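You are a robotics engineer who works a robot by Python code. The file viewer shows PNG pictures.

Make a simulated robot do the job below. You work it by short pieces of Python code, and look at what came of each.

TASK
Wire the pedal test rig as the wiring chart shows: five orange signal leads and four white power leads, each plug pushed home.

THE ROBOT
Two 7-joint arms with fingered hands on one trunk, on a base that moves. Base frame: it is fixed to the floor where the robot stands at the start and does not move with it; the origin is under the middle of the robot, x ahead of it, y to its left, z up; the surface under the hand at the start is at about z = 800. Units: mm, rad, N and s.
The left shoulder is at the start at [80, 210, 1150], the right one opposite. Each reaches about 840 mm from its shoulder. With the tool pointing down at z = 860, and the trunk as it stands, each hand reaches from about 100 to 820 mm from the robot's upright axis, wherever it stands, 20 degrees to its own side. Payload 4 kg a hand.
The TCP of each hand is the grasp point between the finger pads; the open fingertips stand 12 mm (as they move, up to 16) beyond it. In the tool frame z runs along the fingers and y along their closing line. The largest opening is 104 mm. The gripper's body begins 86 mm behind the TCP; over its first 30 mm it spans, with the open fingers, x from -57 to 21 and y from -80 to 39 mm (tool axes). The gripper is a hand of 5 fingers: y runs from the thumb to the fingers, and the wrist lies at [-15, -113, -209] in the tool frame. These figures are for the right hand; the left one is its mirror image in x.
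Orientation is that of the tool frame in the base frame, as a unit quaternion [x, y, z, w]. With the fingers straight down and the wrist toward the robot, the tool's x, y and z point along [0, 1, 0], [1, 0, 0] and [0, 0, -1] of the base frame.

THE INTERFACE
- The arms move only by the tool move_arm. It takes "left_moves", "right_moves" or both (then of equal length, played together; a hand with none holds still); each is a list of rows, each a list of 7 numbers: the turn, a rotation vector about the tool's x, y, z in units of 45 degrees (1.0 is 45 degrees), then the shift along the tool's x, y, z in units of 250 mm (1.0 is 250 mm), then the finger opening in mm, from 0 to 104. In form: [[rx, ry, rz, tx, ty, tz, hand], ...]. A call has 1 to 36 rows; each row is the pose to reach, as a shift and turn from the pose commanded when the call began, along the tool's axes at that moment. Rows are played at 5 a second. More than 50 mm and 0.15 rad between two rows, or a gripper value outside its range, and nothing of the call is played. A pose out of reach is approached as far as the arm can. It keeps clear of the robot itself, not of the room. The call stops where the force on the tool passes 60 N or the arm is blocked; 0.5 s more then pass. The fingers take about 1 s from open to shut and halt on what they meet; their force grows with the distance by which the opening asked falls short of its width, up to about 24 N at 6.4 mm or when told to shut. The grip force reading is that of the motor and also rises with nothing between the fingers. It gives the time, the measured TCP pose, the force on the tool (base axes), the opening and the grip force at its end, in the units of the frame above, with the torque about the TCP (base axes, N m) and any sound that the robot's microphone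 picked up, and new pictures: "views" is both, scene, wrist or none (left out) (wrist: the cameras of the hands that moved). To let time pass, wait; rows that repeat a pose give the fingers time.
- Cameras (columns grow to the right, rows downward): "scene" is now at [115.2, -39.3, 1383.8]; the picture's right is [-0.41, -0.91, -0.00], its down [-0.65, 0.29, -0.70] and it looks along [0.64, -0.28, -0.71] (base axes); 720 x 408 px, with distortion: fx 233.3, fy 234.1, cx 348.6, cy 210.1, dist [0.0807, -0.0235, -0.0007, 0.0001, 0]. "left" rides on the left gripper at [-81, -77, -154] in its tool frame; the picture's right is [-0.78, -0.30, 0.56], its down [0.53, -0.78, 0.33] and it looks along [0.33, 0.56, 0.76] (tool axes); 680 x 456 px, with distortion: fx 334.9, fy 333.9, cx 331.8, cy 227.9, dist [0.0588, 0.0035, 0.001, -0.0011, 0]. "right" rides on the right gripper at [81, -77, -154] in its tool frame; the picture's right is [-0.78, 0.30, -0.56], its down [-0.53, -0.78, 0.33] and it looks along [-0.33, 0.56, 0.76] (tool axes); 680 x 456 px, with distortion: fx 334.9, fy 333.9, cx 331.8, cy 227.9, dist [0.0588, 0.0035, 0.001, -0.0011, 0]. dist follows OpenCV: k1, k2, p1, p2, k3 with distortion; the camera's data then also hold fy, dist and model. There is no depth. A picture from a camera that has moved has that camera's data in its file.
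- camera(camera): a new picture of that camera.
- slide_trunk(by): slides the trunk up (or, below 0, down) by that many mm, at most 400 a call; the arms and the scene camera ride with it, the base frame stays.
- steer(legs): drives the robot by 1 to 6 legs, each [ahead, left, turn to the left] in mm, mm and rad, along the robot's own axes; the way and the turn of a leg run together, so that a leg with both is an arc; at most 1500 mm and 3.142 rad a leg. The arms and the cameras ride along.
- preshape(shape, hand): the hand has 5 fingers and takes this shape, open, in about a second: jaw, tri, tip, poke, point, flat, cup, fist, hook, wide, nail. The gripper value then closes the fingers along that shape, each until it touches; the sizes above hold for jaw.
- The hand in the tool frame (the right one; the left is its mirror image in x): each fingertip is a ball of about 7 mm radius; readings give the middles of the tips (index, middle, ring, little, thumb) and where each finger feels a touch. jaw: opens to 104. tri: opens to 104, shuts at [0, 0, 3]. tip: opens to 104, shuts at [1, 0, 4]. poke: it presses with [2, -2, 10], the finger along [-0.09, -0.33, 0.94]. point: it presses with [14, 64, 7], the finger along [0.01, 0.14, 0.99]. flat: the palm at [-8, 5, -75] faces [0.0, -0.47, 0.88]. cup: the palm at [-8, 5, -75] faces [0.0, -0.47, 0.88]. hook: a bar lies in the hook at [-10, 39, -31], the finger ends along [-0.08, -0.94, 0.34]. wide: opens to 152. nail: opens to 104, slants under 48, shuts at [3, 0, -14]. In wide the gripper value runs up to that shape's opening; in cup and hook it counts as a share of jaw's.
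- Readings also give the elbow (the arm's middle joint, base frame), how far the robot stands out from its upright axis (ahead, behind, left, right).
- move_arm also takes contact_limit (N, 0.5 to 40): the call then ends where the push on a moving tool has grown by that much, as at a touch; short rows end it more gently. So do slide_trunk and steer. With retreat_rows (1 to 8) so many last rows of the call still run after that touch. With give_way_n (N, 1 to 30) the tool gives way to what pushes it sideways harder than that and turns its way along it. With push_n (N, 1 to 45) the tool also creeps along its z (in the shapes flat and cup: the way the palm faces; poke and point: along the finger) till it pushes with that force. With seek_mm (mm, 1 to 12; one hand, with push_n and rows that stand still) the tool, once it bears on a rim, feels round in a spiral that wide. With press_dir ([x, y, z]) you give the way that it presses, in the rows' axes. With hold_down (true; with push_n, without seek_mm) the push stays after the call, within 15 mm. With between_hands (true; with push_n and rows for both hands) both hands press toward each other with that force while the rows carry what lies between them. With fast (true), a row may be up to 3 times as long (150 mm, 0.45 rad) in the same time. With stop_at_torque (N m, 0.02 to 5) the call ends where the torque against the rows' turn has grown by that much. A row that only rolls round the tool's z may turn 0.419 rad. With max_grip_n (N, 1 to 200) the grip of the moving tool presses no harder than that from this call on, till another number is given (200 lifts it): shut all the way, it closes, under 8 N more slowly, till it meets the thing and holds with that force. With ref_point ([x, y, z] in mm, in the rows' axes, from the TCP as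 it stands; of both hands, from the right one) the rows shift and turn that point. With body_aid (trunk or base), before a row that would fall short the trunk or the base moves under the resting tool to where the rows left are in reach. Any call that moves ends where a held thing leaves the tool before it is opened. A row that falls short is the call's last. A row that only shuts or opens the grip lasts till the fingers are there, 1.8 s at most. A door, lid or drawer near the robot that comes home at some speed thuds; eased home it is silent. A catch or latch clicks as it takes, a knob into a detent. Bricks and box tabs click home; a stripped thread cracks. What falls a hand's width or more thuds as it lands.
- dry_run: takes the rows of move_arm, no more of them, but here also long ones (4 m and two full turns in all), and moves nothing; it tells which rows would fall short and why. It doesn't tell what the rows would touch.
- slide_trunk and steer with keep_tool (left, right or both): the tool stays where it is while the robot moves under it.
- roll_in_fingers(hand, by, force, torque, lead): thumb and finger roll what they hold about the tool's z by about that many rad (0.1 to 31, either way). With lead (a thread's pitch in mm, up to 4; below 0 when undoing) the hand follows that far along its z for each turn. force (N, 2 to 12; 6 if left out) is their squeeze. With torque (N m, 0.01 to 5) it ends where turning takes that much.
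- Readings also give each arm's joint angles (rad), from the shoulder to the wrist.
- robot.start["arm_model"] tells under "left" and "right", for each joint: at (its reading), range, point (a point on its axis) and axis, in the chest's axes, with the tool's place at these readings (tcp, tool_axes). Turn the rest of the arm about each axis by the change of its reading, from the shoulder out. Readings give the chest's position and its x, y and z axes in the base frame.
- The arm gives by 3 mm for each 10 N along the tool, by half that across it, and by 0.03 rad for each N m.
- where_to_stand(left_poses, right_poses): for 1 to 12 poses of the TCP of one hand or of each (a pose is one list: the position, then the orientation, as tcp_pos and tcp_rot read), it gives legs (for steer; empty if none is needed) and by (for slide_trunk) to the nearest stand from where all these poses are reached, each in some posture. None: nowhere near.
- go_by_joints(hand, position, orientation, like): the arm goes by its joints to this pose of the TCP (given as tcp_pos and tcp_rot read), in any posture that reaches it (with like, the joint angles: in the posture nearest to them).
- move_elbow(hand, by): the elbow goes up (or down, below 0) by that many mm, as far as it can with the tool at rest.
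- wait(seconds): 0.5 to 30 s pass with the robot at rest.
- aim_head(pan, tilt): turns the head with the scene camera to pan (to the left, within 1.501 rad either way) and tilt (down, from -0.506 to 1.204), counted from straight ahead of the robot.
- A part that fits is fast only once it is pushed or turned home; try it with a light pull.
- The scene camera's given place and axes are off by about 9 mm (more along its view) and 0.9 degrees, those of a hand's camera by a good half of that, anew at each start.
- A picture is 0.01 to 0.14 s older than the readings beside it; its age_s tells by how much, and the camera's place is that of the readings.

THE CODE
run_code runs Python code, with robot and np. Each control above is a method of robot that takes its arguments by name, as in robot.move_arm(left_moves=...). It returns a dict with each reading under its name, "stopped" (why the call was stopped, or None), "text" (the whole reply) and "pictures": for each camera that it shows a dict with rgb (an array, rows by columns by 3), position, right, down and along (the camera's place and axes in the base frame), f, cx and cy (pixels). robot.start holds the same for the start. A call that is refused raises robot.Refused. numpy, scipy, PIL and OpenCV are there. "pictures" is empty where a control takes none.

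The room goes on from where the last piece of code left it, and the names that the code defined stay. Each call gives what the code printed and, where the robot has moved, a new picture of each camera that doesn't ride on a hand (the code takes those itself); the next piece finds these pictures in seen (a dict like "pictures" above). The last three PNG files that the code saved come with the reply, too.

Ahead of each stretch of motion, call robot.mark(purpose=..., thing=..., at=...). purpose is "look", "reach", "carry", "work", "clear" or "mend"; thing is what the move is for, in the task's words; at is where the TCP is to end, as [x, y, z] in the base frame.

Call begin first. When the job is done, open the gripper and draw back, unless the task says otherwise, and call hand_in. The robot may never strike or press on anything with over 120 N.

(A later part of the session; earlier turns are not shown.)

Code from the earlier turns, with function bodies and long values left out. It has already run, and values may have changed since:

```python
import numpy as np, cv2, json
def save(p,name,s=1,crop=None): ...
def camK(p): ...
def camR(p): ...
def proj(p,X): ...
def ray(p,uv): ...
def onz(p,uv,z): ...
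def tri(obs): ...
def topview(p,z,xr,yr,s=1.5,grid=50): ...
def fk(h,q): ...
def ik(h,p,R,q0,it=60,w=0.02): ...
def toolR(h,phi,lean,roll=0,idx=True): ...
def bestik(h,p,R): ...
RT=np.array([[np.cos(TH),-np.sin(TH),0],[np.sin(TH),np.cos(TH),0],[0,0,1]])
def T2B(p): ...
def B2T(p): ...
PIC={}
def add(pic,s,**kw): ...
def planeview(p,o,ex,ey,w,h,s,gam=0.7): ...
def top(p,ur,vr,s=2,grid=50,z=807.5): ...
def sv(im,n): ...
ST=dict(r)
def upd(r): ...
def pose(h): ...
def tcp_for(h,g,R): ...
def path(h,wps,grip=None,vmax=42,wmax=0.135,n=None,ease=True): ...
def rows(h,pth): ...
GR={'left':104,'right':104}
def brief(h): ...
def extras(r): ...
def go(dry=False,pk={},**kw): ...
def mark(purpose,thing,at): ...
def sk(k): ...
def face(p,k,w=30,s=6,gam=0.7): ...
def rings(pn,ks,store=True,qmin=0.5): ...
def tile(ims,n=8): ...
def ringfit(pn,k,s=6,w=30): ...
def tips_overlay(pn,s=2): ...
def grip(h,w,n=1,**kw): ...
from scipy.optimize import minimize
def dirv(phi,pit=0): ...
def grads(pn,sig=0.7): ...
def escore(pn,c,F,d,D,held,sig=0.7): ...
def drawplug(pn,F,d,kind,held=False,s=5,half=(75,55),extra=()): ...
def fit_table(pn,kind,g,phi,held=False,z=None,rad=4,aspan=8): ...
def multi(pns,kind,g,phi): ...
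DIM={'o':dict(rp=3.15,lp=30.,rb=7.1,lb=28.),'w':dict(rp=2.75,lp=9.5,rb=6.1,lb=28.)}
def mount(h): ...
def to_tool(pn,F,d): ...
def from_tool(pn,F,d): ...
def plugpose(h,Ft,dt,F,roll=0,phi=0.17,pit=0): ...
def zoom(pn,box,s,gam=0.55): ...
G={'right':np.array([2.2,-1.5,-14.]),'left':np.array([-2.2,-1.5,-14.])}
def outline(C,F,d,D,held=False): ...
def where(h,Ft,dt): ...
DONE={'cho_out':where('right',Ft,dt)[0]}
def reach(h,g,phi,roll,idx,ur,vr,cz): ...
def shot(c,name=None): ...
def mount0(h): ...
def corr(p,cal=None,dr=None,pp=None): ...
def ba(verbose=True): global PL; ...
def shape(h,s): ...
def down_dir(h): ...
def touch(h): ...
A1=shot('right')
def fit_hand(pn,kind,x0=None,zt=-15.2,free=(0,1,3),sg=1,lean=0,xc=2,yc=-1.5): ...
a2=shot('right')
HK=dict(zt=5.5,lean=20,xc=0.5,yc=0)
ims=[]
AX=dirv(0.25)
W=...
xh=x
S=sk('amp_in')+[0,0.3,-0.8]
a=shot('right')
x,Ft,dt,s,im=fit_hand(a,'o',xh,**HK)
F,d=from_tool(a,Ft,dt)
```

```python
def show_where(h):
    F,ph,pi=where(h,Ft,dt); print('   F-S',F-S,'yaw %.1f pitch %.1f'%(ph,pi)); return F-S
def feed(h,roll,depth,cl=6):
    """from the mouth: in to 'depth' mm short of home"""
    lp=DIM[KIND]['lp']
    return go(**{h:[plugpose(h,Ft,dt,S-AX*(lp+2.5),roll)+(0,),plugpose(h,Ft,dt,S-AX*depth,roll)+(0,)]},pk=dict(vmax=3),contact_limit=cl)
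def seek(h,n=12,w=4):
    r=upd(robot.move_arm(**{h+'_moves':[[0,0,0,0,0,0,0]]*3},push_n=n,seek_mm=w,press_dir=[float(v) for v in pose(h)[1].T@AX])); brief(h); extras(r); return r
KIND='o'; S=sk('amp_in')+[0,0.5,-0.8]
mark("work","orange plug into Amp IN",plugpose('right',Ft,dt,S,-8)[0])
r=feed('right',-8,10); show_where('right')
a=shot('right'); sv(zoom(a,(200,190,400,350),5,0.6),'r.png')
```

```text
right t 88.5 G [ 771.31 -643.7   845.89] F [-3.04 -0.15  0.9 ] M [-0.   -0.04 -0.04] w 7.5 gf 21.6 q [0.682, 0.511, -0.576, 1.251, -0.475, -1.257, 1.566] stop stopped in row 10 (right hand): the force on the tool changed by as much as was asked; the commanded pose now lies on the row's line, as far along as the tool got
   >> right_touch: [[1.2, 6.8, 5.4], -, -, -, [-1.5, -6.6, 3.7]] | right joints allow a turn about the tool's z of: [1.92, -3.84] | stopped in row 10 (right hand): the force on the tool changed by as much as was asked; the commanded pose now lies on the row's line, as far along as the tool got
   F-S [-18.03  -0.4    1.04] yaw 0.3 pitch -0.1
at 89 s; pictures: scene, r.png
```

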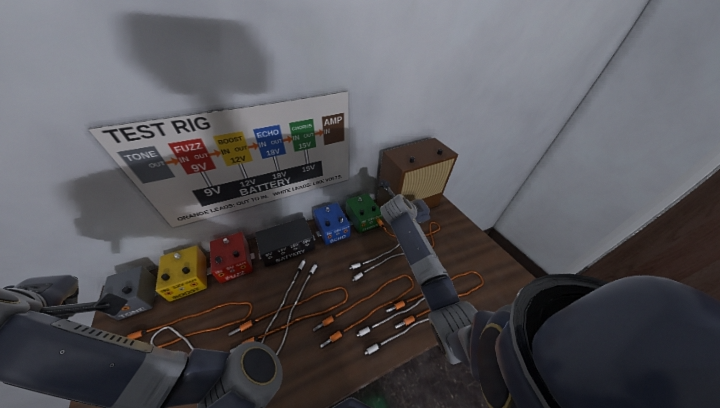

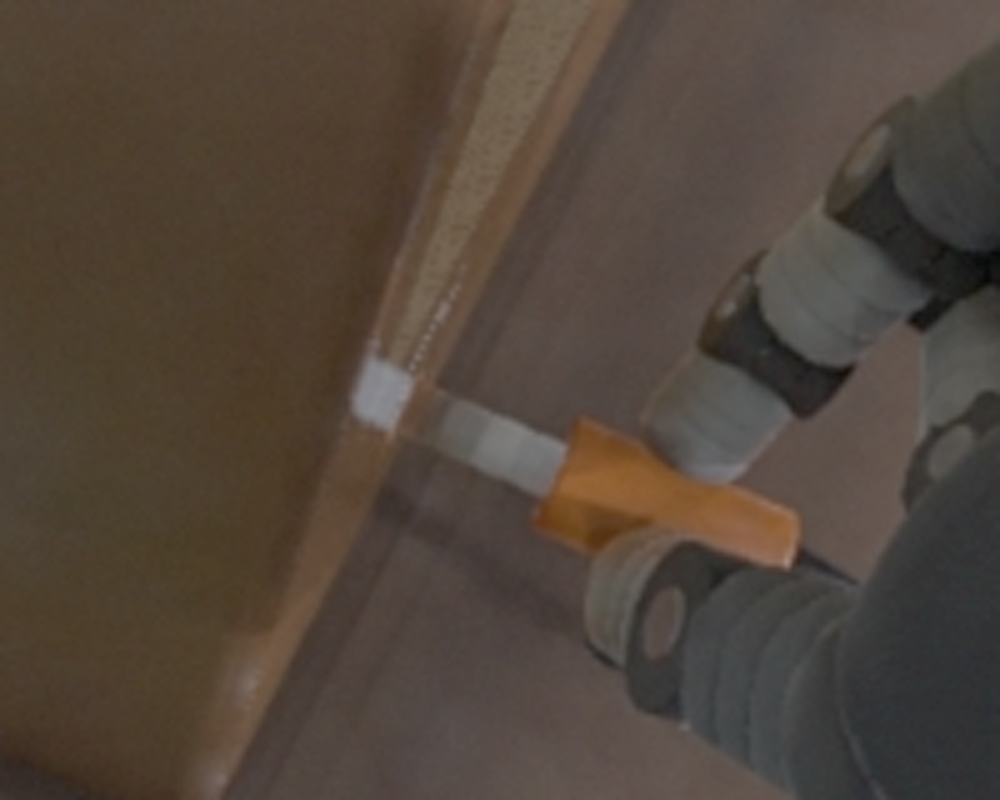

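```python
def axial(h): return float(B2T(ST[h+'_ft_force'])@AX)
def push(h,dist,cl,v=3):
    p0,R0=pose(h); r=go(**{h:[(p0+AX*dist,R0,0)]},pk=dict(vmax=v),contact_limit=cl); show_where(h); return 'snap' in r['text']
def pull(h,target=3,c=0.6):
    p0,R0=pose(h); f=axial(h); r=go(**{h:[(p0-AX*(target-f)*c,R0,0)]},pk=dict(vmax=4)); return show_where(h)
sn=push('right',18+10,20); print(sn)
a=shot('right'); sv(zoom(a,(200,190,400,350),5,0.6),'r.png')
```

```text
right t 90.8 G [ 784.47 -638.81  850.89] F [1.62 5.77 7.2 ] M [0.04 0.01 0.  ] w 7.0 gf 5.0 q [0.648, 0.553, -0.565, 1.206, -0.463, -1.264, 1.581] stop stopped in row 9 (right hand): the force on the tool changed by as much as was asked; the commanded pose now lies on the row's line, as far along as the tool got
   >> right joints allow a turn about the tool's z of: [1.745, -3.316] | stopped in row 9 (right hand): the force on the tool changed by as much as was asked; the commanded pose now lies on the row's line, as far along as the tool got
   F-S [-4.86  4.5   6.04] yaw 0.3 pitch -0.1
False
at 91 s; pictures: scene, r.png
```

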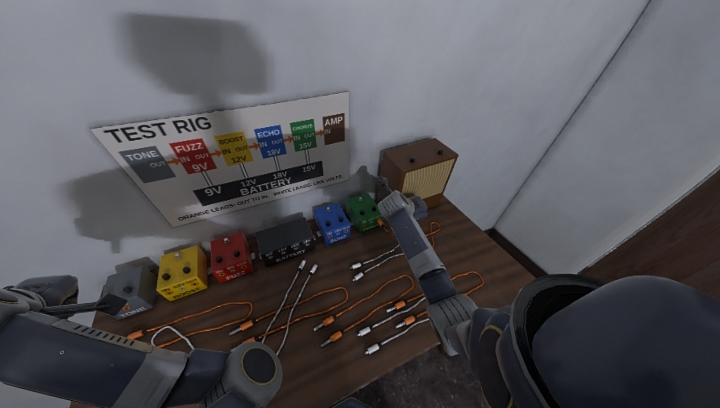

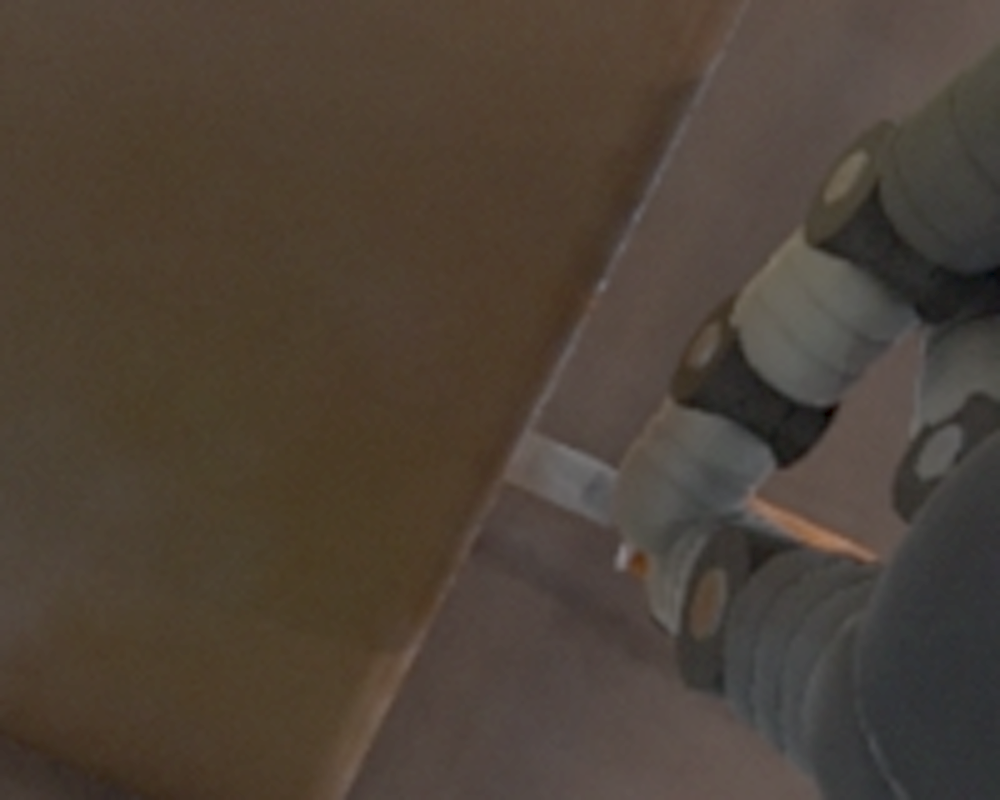

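```python
mark("mend","orange plug half in Amp IN",[774,-644,842])
grip('right',26)
a=shot('right'); im1=zoom(a,(260,210,420,370),4,0.6)
p0,R0=pose('right'); print(p0+R0@G['right'])
go(right=[(tcp_for('right',[772,-644,841.5],R0),R0,26)],pk=dict(vmax=5))
a=shot('right'); sv(np.hstack([im1,zoom(a,(260,210,420,370),4,0.6)]),'r.png'); print(a)
print(fit_table(a,'o',(776,-644),0,z=842.5))
```

```text
right t 93.3 G [ 784.83 -638.11  853.49] F [ 0.29 -0.86 -0.2 ] M [0. 0. 0.] w 28.2 gf 0.1 q [0.642, 0.553, -0.564, 1.218, -0.463, -1.274, 1.578] stop None
   >> left_mean force: [-0.17, -0.09, -0.05] | right_mean force: [0.32, 0.06, 0.27] | right joints allow a turn about the tool's z of: [1.745, -3.491]
   tips [[-0.1, 20.4, 4.0], [0.0, -20.7, 3.1]]
[ 784.83 -638.11  853.49]
right t 94.9 G [ 769.14 -648.77  833.99] F [ 0.12 -0.08  0.9 ] M [0.02 0.04 0.  ] w 29.0 gf 0.0 q [0.688, 0.496, -0.56, 1.225, -0.485, -1.208, 1.569] stop None
   >> right joints allow a turn about the tool's z of: [1.92, -3.491]
right45
(array([ 770.54, -642.99,  842.5 ]), np.float64(-1.3019911508086142), np.float64(0.2983623913849935))
at 95 s; pictures: scene, r.png
```

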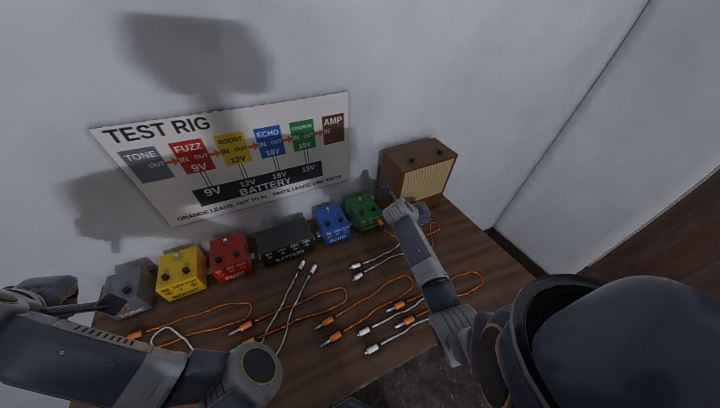

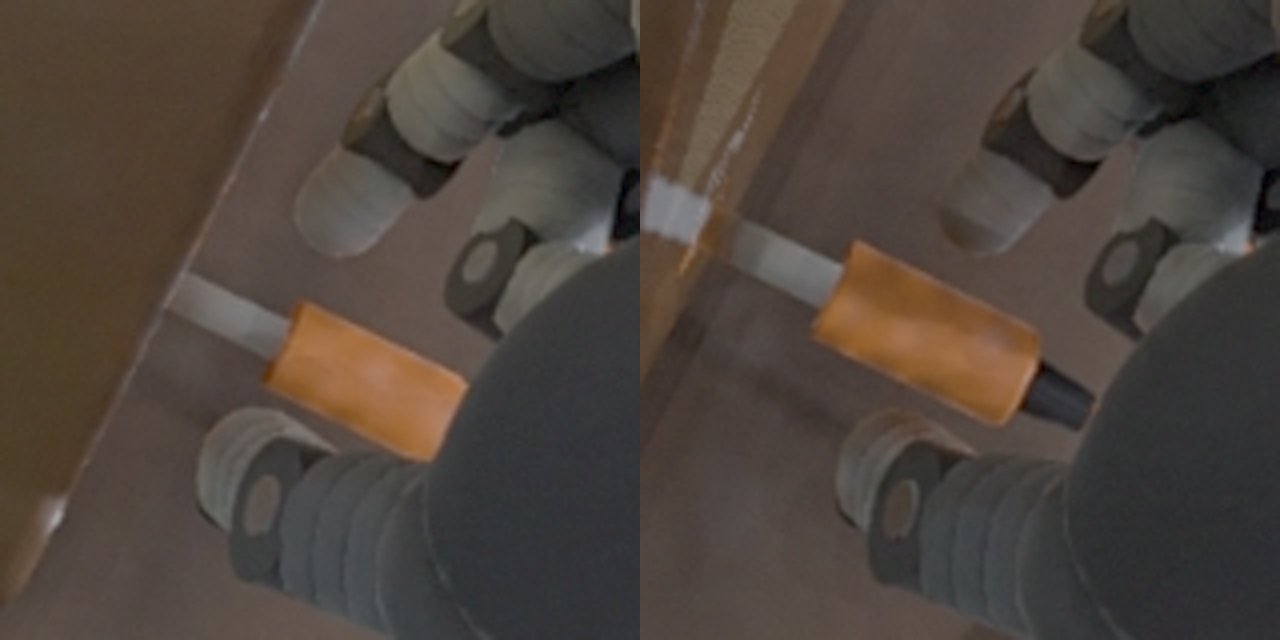

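```python
p0,R0=pose('right')
go(right=[(tcp_for('right',[769.5,-643.8,841.5],R0),R0,26)],pk=dict(vmax=4))
grip('right',0,max_grip_n=200)
a=shot('right'); HK=dict(zt=2.5,lean=20,xc=0.7,yc=-0.8)
x,Ft,dt,s,im=fit_hand(a,'o',**HK); print(x,s); show_where('right')
sv(zoom(a,(260,210,420,370),4,0.6),'r.png')
```

```text
right t 96.4 G [ 768.07 -642.87  840.69] F [-0.38  0.33 -0.7 ] M [0. 0. 0.] w 29.0 gf 0.0 q [0.681, 0.494, -0.559, 1.253, -0.483, -1.236, 1.56] stop None
   >> right joints allow a turn about the tool's z of: [1.92, -3.84]
right t 98.1 G [ 768.48 -643.39  841.59] F [-0.07 -0.63 -0.3 ] M [ 0.01  0.04 -0.02] w 9.2 gf 23.6 q [0.681, 0.494, -0.559, 1.253, -0.485, -1.237, 1.562] stop None
   >> left_mean force: [-0.25, -0.15, 0.13] | right_mean force: [-0.23, -0.02, -0.06] | right_touch: [[1.6, 6.8, 3.4], -, -, -, [-0.2, -7.8, 1.5]] | right joints allow a turn about the tool's z of: [1.92, -3.84]
   tips [[0.3, 9.6, 4.0], [0.2, -12.3, 2.0]]
[16.13  1.64  0.    2.32  0.  ] 0.30538320011300746
   F-S [-20.67  -0.24  -0.29] yaw 0.4 pitch -0.0
at 98 s; pictures: scene, r.png
```

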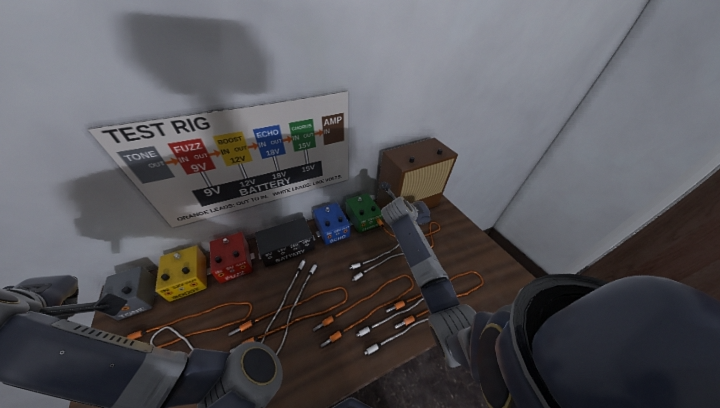

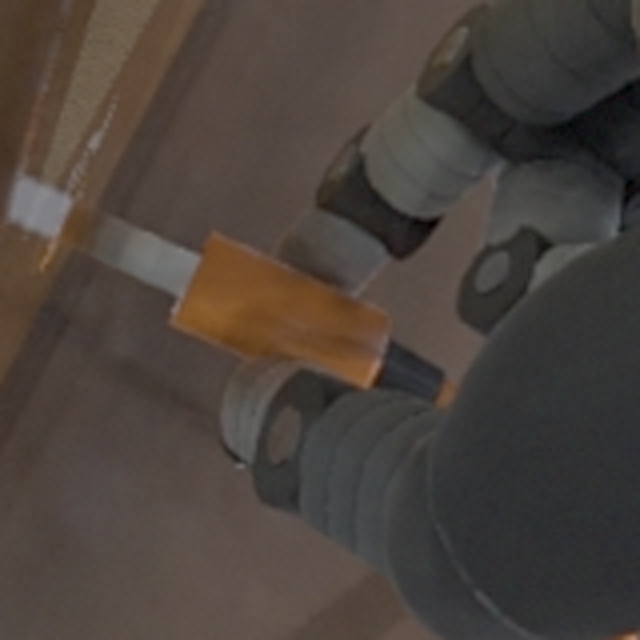

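```python
mark("work","orange plug into Amp IN",plugpose('right',Ft,dt,S,-8)[0])
r=seek('right',20,2); show_where('right')
a=shot('right'); sv(zoom(a,(260,210,420,370),4,0.6),'r.png')
```

```text
right t 103.7 G [ 789.88 -644.5   839.17] F [-7.77  1.39  2.4 ] M [-0.   -0.03 -0.07] w 8.5 gf 24.3 q [0.576, 0.613, -0.525, 1.084, -0.48, -1.304, 1.674] stop stopped in row 3 (right hand): it sank and bears again, or is held from two sides; the commanded pose is now the measured one
   >> left_mean force: [-0.01, 0.15, 0.04] | right_mean force: [-8.9, 2.16, 0.56] | right_touch: [[1.1, 5.7, 2.8], -, -, -, [-3.1, -7.1, 1.5]] | right joints allow a turn about the tool's z of: [1.222, -3.142] | the right tool went since the first touch: [19.9, -3.8, -0.3] | heard: snap | stopped in row 3 (right hand): it sank and bears again, or is held from two sides; the commanded pose is now the measured one
   F-S [ 0.58 -2.81 -3.05] yaw -4.8 pitch -1.2
at 104 s; pictures: scene, r.png
```

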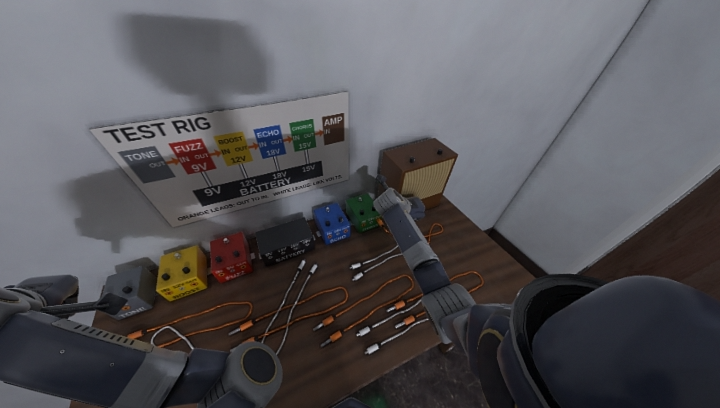

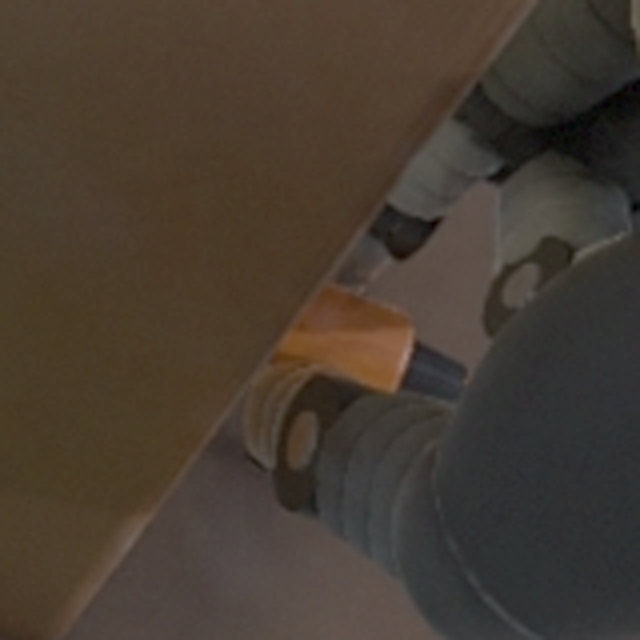

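```python
pull('right',3,0.55)
a=shot('right'); sv(zoom(a,(260,210,420,370),4,0.6),'r.png')
```

```text
right t 104.6 G [ 789.19 -645.06  840.17] F [ 2.44 -0.39  1.3 ] M [-0.03 -0.02 -0.06] w 8.4 gf 23.5 q [0.583, 0.599, -0.525, 1.107, -0.485, -1.3, 1.669] stop None
   >> right_touch: [[0.5, 6.7, 3.6], -, -, -, [-2.4, -8.6, 0.5]] | right joints allow a turn about the tool's z of: [1.396, -3.316]
   F-S [-0.09 -3.31 -1.94] yaw -4.6 pitch -0.9
at 105 s; pictures: scene, r.png
```

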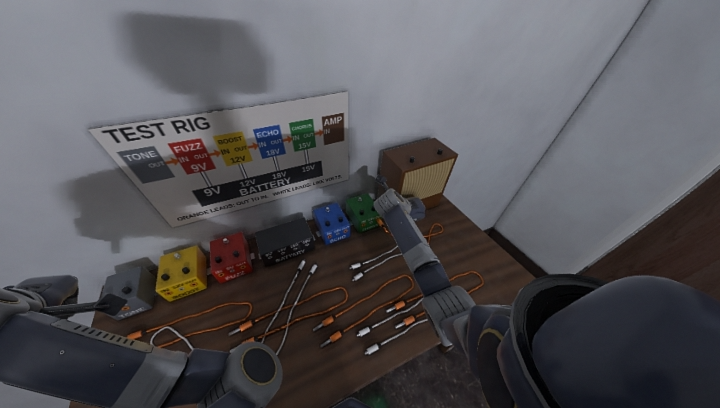

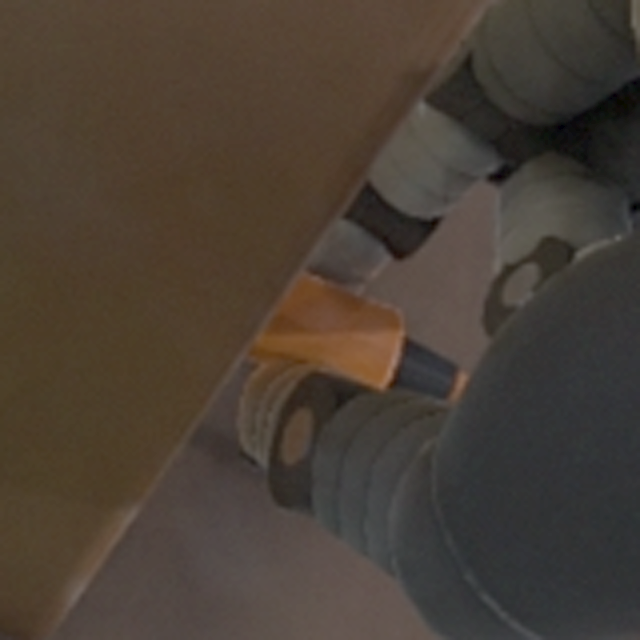

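```python
p0,R0=pose('right')
mark("clear","orange plug in Amp IN",[700,-560,895])
grip('right',24)
go(right=[(p0+[-10,0,26],R0,24),(np.array([690,-565,900.]),toolR('right',15,12),30)])
a=shot('right'); save(PIC[a],'r.png',2); print(a)
for k in ('amp_in','cho_out'): print(k,fit_table(a,'o',sk(k)[:2]-[14,0],0,z=842.8,rad=2,aspan=4)[0]+[14,0,0]-sk(k))
sv(np.hstack([drawplug(a,sk(k),AX,'o') for k in ('amp_in','cho_out')]),'a.png')
b=shot('scene'); sv(top(PIC[b],(420,840),(-780,-200),2,50),'b.png')
```

```text
right t 106.1 G [ 786.96 -644.71  837.57] F [0.66 0.25 0.1 ] M [0.03 0.03 0.  ] w 23.9 gf 0.1 q [0.586, 0.593, -0.525, 1.108, -0.485, -1.3, 1.667] stop None
   >> left_mean force: [0.02, -0.11, 0.02] | right_mean force: [0.63, -0.11, 0.33] | right joints allow a turn about the tool's z of: [1.396, -3.316]
   tips [[-0.3, 19.0, 3.9], [-0.7, -20.2, 3.1]]
right t 107.8 G [ 690.76 -564.53  899.7 ] F [-0.15 -0.75  0.1 ] M [ 0.05 -0.01  0.02] w 28.3 gf 0.1 q [0.705, 0.339, -0.527, 1.754, -0.337, -1.587, 1.129] stop None
   >> right joints allow a turn about the tool's z of: [0.698, -4.363]
right49
amp_in [ 0.43  1.03 -0.01]
cho_out [ 0.3   0.48 -0.01]
at 108 s; pictures: scene, r.png, a.png, b.png
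```

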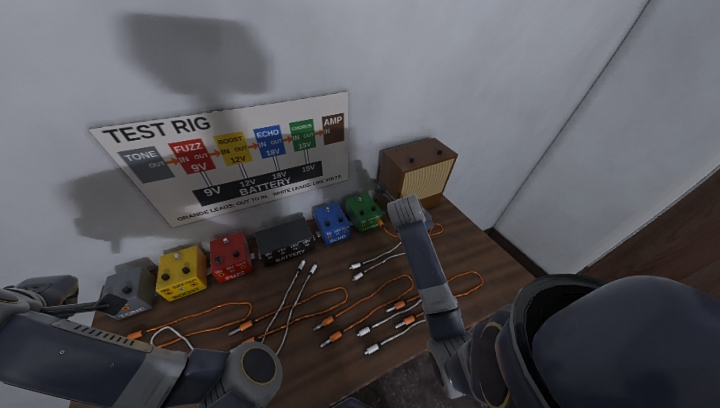

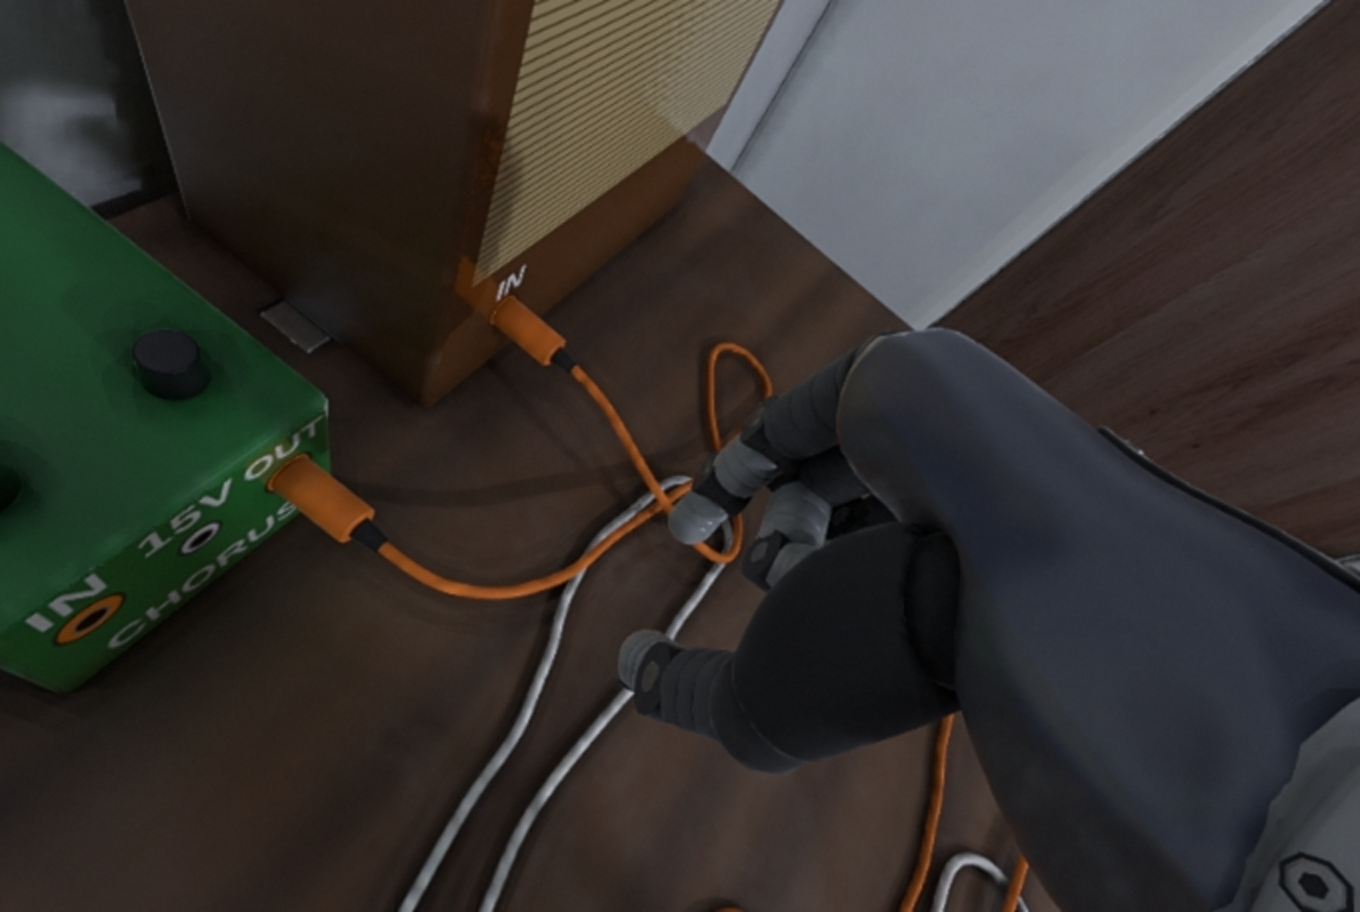

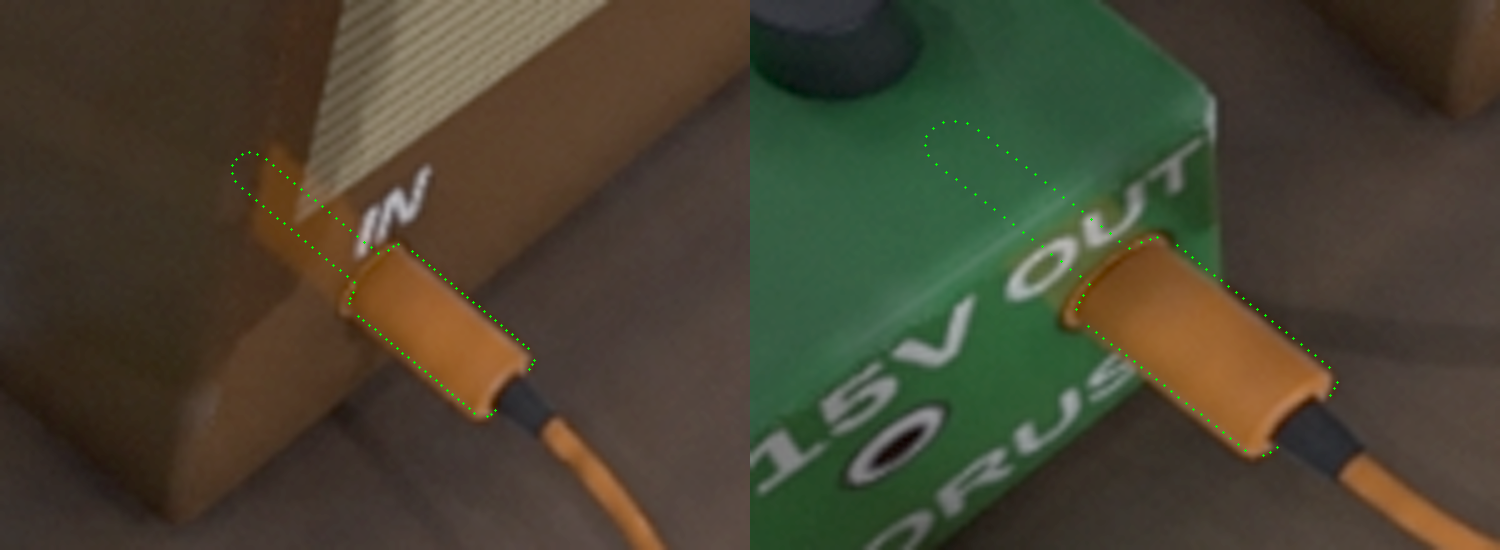

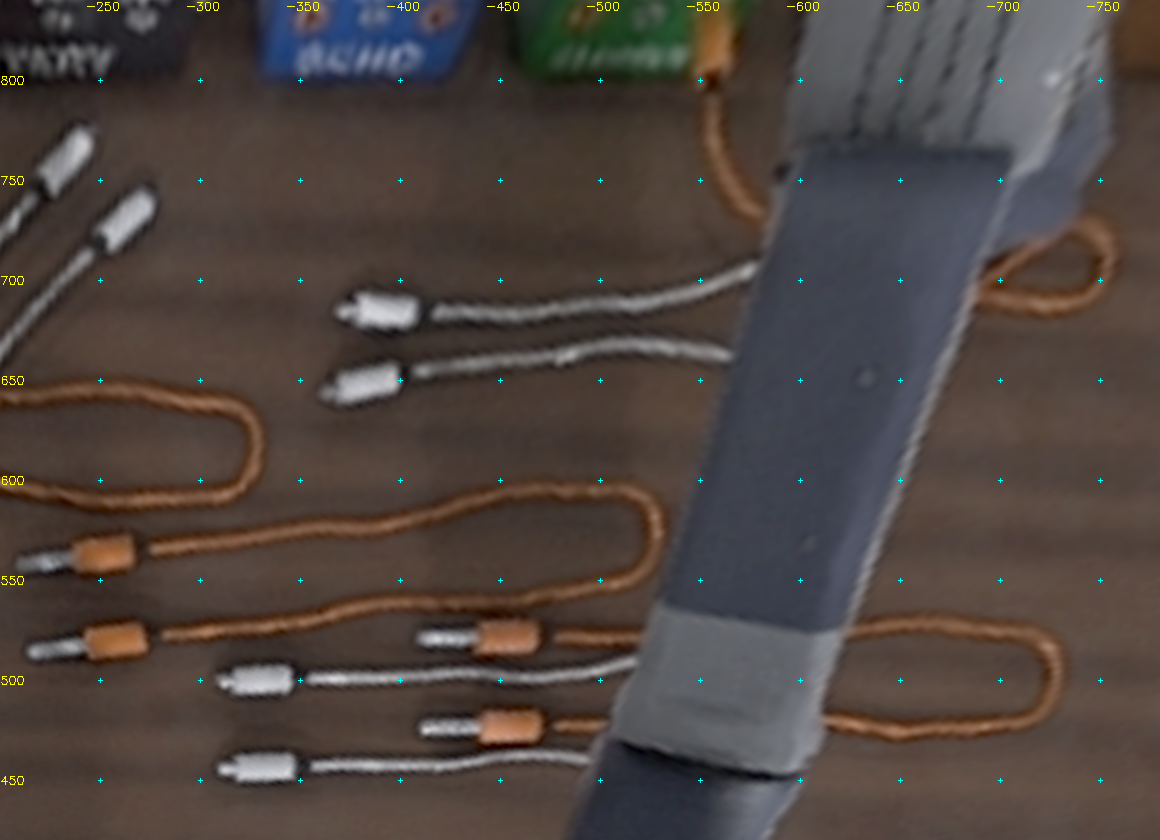

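```python
DONE['amp_in']=1
def tool_pt(pn,uv,x):
    c=corr(PIC[pn]); Rm,tm=mount(PIC[pn]['cam']); d=Rm@camR(c)@ray(c,uv); return tm+d*(x-tm[0])/d[0]
f4=lambda x,y,x0=230,y0=170:((x+.5)/4-.5+x0,(y+.5)/4-.5+y0)
for xx in (9,11,13):
    print(xx,'thumb IP',tool_pt('right15',f4(369,761),xx),'index DIP',tool_pt('right15',f4(541,213),xx),'PIP',tool_pt('right15',f4(647,80),xx))
print('mid DIP',[tool_pt('right15',f4(597,423),xx) for xx in (-2,0)])
print('closed thumb IP',tool_pt('right21',f4(879-640,610,270,190),11),'index DIP',tool_pt('right21',f4(990-640,188,270,190),10))
print('tip shape thumb IP',tool_pt('right7',f4(384,590,230,190),10),'index DIP',tool_pt('right7',f4(486,192,230,190),9),'PIP',tool_pt('right7',f4(595,80,230,190),11))
print('tip closed thumb IP',tool_pt('right9',f4(406,503,230,190),10),'index DIP',tool_pt('right9',f4(461,248,230,190),9))
sv(top(PIC['right33'],(620,720),(-450,-340),6,20),'a.png')
```

```text
9 thumb IP [  9.   -43.01 -22.08] index DIP [  9.    34.74 -21.56] PIP [  9.    51.54 -38.28]
11 thumb IP [ 11.   -43.91 -25.54] index DIP [ 11.    31.83 -25.03] PIP [ 11.    48.19 -41.32]
13 thumb IP [ 13.   -44.81 -29.01] index DIP [ 13.    28.91 -28.5 ] PIP [ 13.    44.84 -44.36]
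mid DIP [array([ -2.  ,   3.59, -31.9 ]), array([  0.  ,   1.75, -34.71])]
closed thumb IP [ 11.   -36.33 -27.11] index DIP [ 10.    24.89 -19.77]
tip shape thumb IP [ 10.   -33.15 -20.86] index DIP [  9.    27.95 -11.61] PIP [ 11.    37.01 -34.52]
tip closed thumb IP [ 10.   -22.33 -19.47] index DIP [ 9.   18.57 -9.9 ]
at 108 s; pictures: a.png
```

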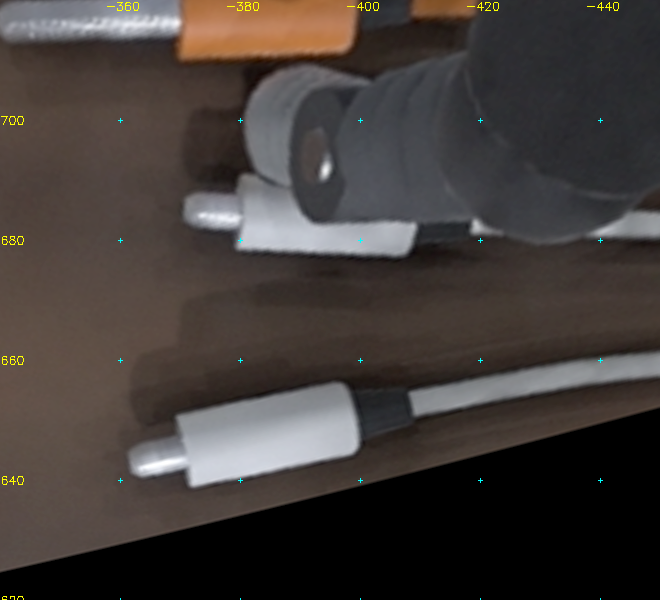

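```python
LEAN=4; OPEN={'o':23,'w':21}
def gpose(h,g,phi,z,back=3.5,side=0,lean=None):
    R=toolR(h,phi,LEAN if lean is None else lean); q=np.array([g[0],g[1],z],float)-dirv(phi)*back+R[:,1]*side
    return tcp_for(h,q,R),R
def look_plug(h,kind,g,phi,rad=4,aspan=8,held=False,w=130):
    a=shot(h); g,ph,s=fit_table(a,kind,g,phi,rad=rad,aspan=aspan,held=held); print(a,'plug',g,'phi %.1f score %.2f'%(ph,s))
    u0,v0=np.round(g[:2]/10)*10
    sv(np.hstack([top(PIC[a],(u0-55,u0+55),(v0-w/2,v0+w/2),4,20),drawplug(a,g+dirv(ph)*14,dirv(ph),kind,held,s=4)]),'a.png')
    return g,ph
def grasp(h,kind,g,phi,side=0,back=3.5,lean=None,zl=809.5):
    global KIND; KIND=kind; w=OPEN[kind]
    go(**{h:[gpose(h,g,phi,824,back,side,lean)+(w,),gpose(h,g,phi,zl,back,side,lean)+(w,)]},pk=dict(vmax=10))
    r=upd(robot.move_arm(**{h+'_moves':[[0,0,0,0,0,0,x] for x in (w,w,0,0,0)]},push_n=3,press_dir=down_dir(h),max_grip_n=8)); GR[h]=0; brief(h); print('   ',touch(h),np.array(ST[h+'_fingertips'])[[0,4]].tolist())
def firm(h):
    r=upd(robot.move_arm(**{h+'_moves':[[0,0,0,0,0,0,0]]*2},push_n=3,press_dir=down_dir(h),max_grip_n=200)); brief(h); print('   ',touch(h),np.array(ST[h+'_fingertips'])[[0,4]].tolist())
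_fh=fit_hand
def inhand(h,x0=None,lean=None,zt=None,show=True,name='h.png'):
    global Ft,dt,xh
    a=shot(h); sg=1 if h=='right' else -1
    lean=LEAN if lean is None else lean
    xh,Ft,dt,s,im=fit_hand(a,KIND,x0,zt=zt or (-15.2 if KIND=='o' else -14.4),sg=sg,lean=lean,xc=2*sg,yc=-1.5)
    print(a,'in hand',xh,'score %.2f'%s)
    if show: sv(im,name)
    return a,im
gW,phW=(648,-385),101
mark("reach","white power lead, first plug (for Chorus 15V)",[648,-388,793])
Rg=toolR('right',phW,LEAN)
go(right=[(np.array([650,-398,872.]),Rg,60)])
shape('right','nail')
go(right=[gpose('right',gW,phW,845)+(21,)],pk=dict(vmax=9))
gW,phW=look_plug('right','w',gW,phW)
```

```text
right t 111.0 G [ 647.02 -395.62  870.26] F [-0.49 -0.11  0.7 ] M [0.   0.04 0.02] w 59.6 gf 0.0 q [0.798, 0.075, -0.567, 1.937, 0.339, -1.422, -0.34] stop None
   >> right joints allow a turn about the tool's z of: [1.571, -3.491]
right t 113.8 G [ 648.62 -389.09  843.51] F [-1.09 -0.64 -1.2 ] M [ 0.02 -0.02  0.01] w 25.0 gf 8.0 q [0.791, -0.01, -0.559, 1.845, 0.314, -1.26, -0.401] stop None
   >> right joints allow a turn about the tool's z of: [1.745, -3.316]
right51 plug [ 647.46 -385.32  806.  ] phi 101.4 score 0.59
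at 114 s; pictures: scene, a.png
```

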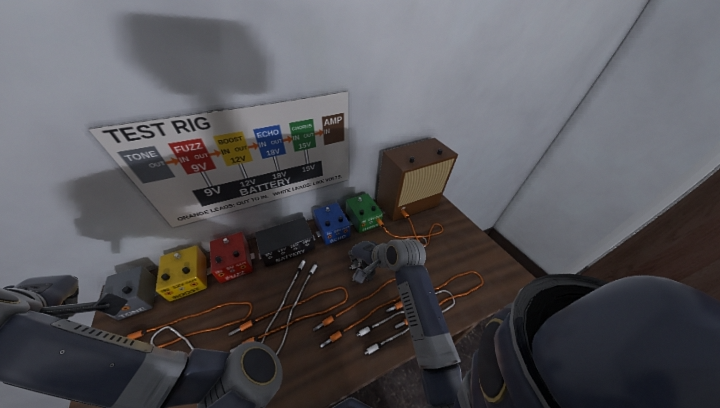

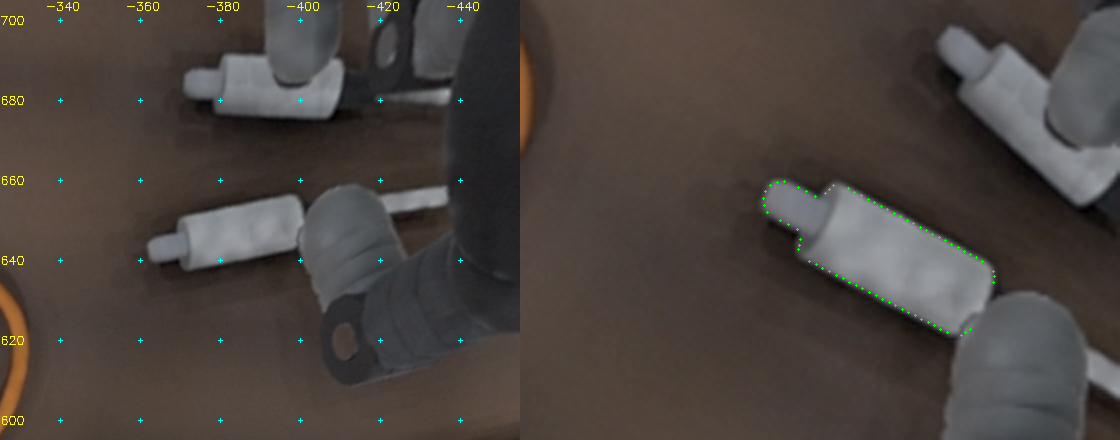

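```python
grasp('right','w',gW,phW,side=-2)
a=shot('right'); sv(zoom(a,(270,190,430,370),4,0.6),'r.png')
```

```text
right t 115.4 G [ 645.2  -388.87  813.31] F [-1.74  1.88  8.5 ] M [ 0.04 -0.3   0.01] w 21.1 gf 0.0 q [0.794, -0.052, -0.538, 1.772, 0.325, -1.169, -0.478] stop None
   >> right_touch: [[-0.1, 36.5, -12.5], -, -, -, -] | right joints allow a turn about the tool's z of: [1.92, -3.316]
right t 118.2 G [ 646.08 -388.8   813.93] F [-0.2   1.39  2.9 ] M [ 0.01  0.   -0.02] w 5.9 gf 8.6 q [0.791, -0.045, -0.539, 1.768, 0.318, -1.18, -0.466] stop None
    ['right_touch: [[-1.1, 4.9, -8.0], -, -, -, [-1.1, -7.5, -7.0]]'] [[4.0, 9.7, -12.1], [3.5, -14.0, -15.7]]
at 118 s; pictures: scene, r.png
```

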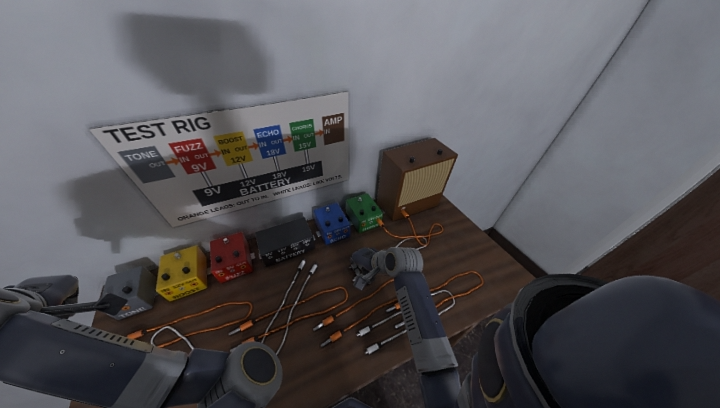

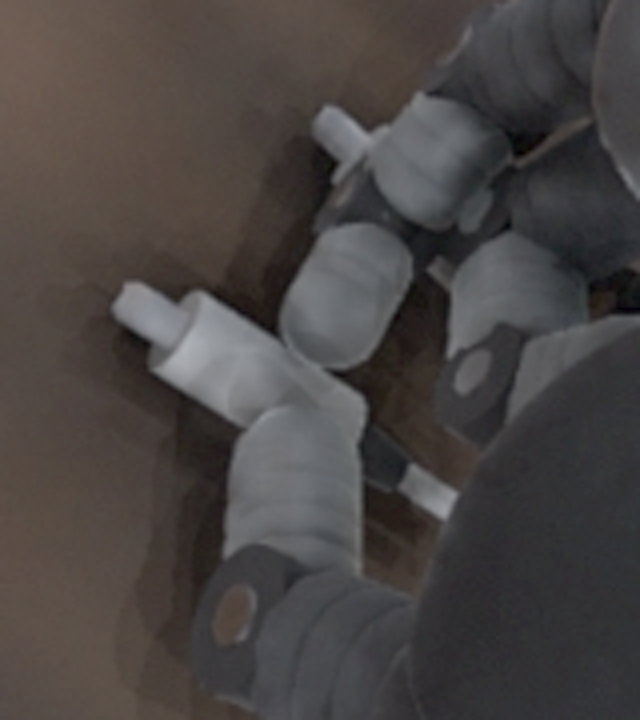

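```python
mark("mend","white power lead, first plug: deeper grip",[630,-392,793])
p0,R0=pose('right'); yv=R0[:,1]*[1,1,0]
go(right=[(p0-yv*17+[0,0,0.5],R0,0)],pk=dict(vmax=6))
p0,R0=pose('right')
go(right=[(p0+[0,0,-0.5],R0,19),(p0+[0,0,-5],R0,19)],pk=dict(vmax=2.5))
a=shot('right'); im1=zoom(a,(270,190,430,370),4,0.6)
r=upd(robot.move_arm(right_moves=[[0,0,0,0,0,0,x] for x in (19,19,0,0,0)],push_n=3,press_dir=down_dir('right'),max_grip_n=8)); GR['right']=0; brief('right'); print('   ',touch('right'),np.array(ST['right_fingertips'])[[0,4]].tolist())
a=shot('right'); sv(np.hstack([im1,zoom(a,(270,190,430,370),4,0.6)]),'r.png')
```

```text
right t 119.4 G [ 629.93 -393.56  814.13] F [0.94 0.41 1.2 ] M [0. 0. 0.] w 5.6 gf 7.7 q [0.81, -0.105, -0.504, 1.815, 0.323, -1.196, -0.529] stop None
   >> right_touch: [[-1.5, 3.4, -6.7], -, -, -, [-0.9, -8.1, -6.9]] | right joints allow a turn about the tool's z of: [1.92, -3.316]
right t 121.3 G [ 630.04 -393.13  808.13] F [-0.48 -0.62  0.7 ] M [ 0.01 -0.02  0.02] w 18.6 gf 0.0 q [0.81, -0.112, -0.501, 1.801, 0.325, -1.178, -0.539] stop None
   >> right_touch: [[3.6, 16.0, -6.0], -, -, -, -] | right joints allow a turn about the tool's z of: [1.92, -3.316]
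right t 123.0 G [ 629.18 -393.41  805.43] F [ 1.15 -0.57  3.3 ] M [ 0.05 -0.02 -0.01] w 9.3 gf 7.9 q [0.81, -0.112, -0.499, 1.798, 0.326, -1.173, -0.543] stop None
    ['right_touch: [[5.2, 8.6, -11.6], -, -, -, [3.0, -6.9, -15.2]]'] [[4.7, 10.0, -14.8], [3.1, -13.3, -15.8]]
at 123 s; pictures: scene, r.png
```

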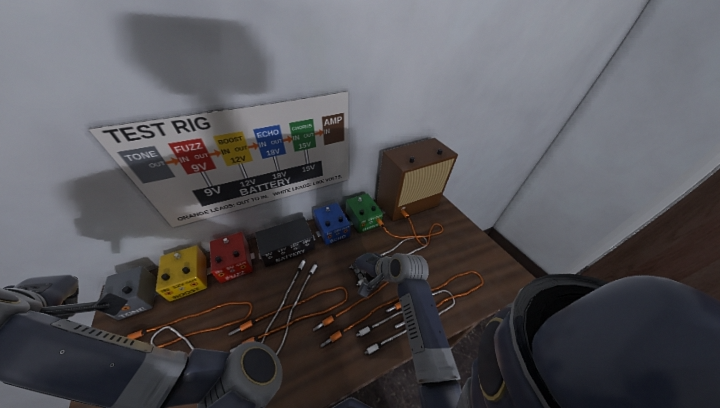

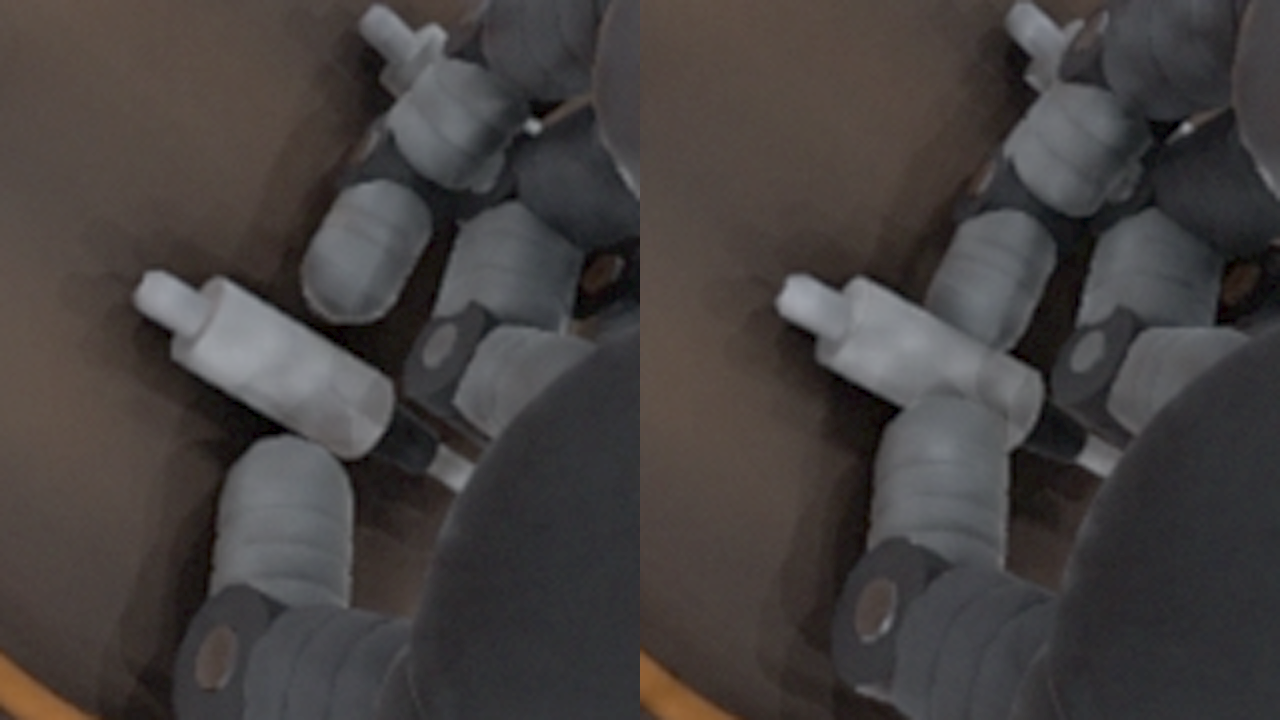

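```python
firm('right')
h2=lambda x,y:((x+.5)/2-.5,(y+.5)/2-.5)
for nm,o in dict(knobR=[('right29',(381,165)),('right30',(576,290)),('right31',(782,55)),('right23',(481,347)),('right11',(255,357))],knobL=[('right29',(265,280)),('right30',(507,417)),('right31',(730,171)),('right23',(320,619)),('right11',(82,492))],foot=[('right29',(22,28)),('right30',(310,204)),('right5',(1250,241))]).items():
    X,e=tri([(corr(PIC[a]),h2(*uv)) for a,uv in o]); print(nm,B2T(X),np.array(e))
def fit_hand(pn,kind,x0=None,zt=-15.2,free=(0,1,3),sg=1,lean=0,xc=2,yc=-1.5):
    c=corr(PIC[pn]);D=DIM[kind]; h=PIC[pn]['cam']; Rm,tm=mount(h); Rc=camR(c)
    M=RT.T@Rc.T@Rm.T; o=B2T(c['position'])-M@tm; mode='hand' if abs(lean)<10 else True
    a=np.radians(lean); L=np.array([[sg*np.cos(a),0,-sg*np.sin(a)],[0,1,0],[np.sin(a),0,np.cos(a)]]); O=np.array([xc,yc,zt])
    def un(x): return O+L@x[:3],L@dirv(x[3],x[4])
    def full(y,b): x=b.copy(); x[list(free)]=y; return x
    def f(y,b,sig): F,d=un(full(y,b)); return -escore(pn,c,M@F+o,M@d,D,mode,sig)
    if x0 is None: st=[np.array([a,b,0,e,0.]) for a in np.arange(10,24,1.5) for b in (-3,-1.5,0,1.5,3) for e in (-9,-6,-3,0,3,6,9)]
    else: st=[np.array(x0,float)+np.array([a,b,0,e,0]) for a in(-1,0,1) for b in(-1,0,1) for e in(-4,-2,0,2,4)]
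    sc=[f(x[list(free)],x,1.2) for x in st]; best=None
    for i in np.argsort(sc)[:4]:
        b=st[i]; y=b[list(free)]; r=minimize(f,y,args=(b,0.7),method='Nelder-Mead',options=dict(initial_simplex=np.vstack([y,y+np.diag(np.array([.7,.7,1.5,1.5,3])[list(free)])]),xatol=.02,fatol=1e-5))
        if best is None or r.fun<best[0]: best=(r.fun,full(r.x,b))
    x=best[1]; F,d=un(x)
    return x,F,d,-best[0],drawplug(pn,M@F+o,M@d,kind,mode,s=4,half=(70,55))
a0,im0=inhand('right')
S=sk('cho_v'); ROLL=-25
mark("carry","white power lead, first plug to Chorus 15V",plugpose('right',Ft,dt,S,ROLL)[0])
p0,R0=pose('right')
W=[(p0+[0,0,22],R0,0),plugpose('right',Ft,dt,[665,-410,862],-6,72)+(0,),plugpose('right',Ft,dt,[725,-490,858],-20,18)+(0,),plugpose('right',Ft,dt,S-AX*36+[0,0,3],ROLL)+(0,)]
go(dry=True,right=W,pk=dict(vmax=26,wmax=0.12))
```

```text
right t 123.9 G [ 627.88 -392.16  806.23] F [-0.07 -0.63  2.2 ] M [ 0.   -0.06 -0.03] w 6.1 gf 23.7 q [0.808, -0.112, -0.499, 1.798, 0.326, -1.173, -0.541] stop None
    ['right_touch: [[4.5, 6.0, -13.2], -, -, -, [3.1, -6.4, -15.5]]'] [[3.3, 8.9, -14.2], [2.8, -10.6, -15.4]]
knobR [ 834.87 -531.69  884.24] [0.37 1.88 0.69 1.6  0.64]
knobL [ 834.63 -483.83  884.21] [0.82 2.62 0.9  1.46 0.51]
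foot [ 897.05 -508.31  882.31] [1.41 1.01 0.86]
right55 in hand [18.82 -0.75  0.   -5.73  0.  ] score 0.53
19 rows; every row is in reach
right fingertips at the last pose, as now bent (base frame): [[626.0, -665.0, 849.0], [619.0, -633.0, 882.0], [603.0, -623.0, 885.0], [592.0, -617.0, 889.0], [631.0, -647.0, 842.0]]
at 124 s; pictures: scene, h.png
```

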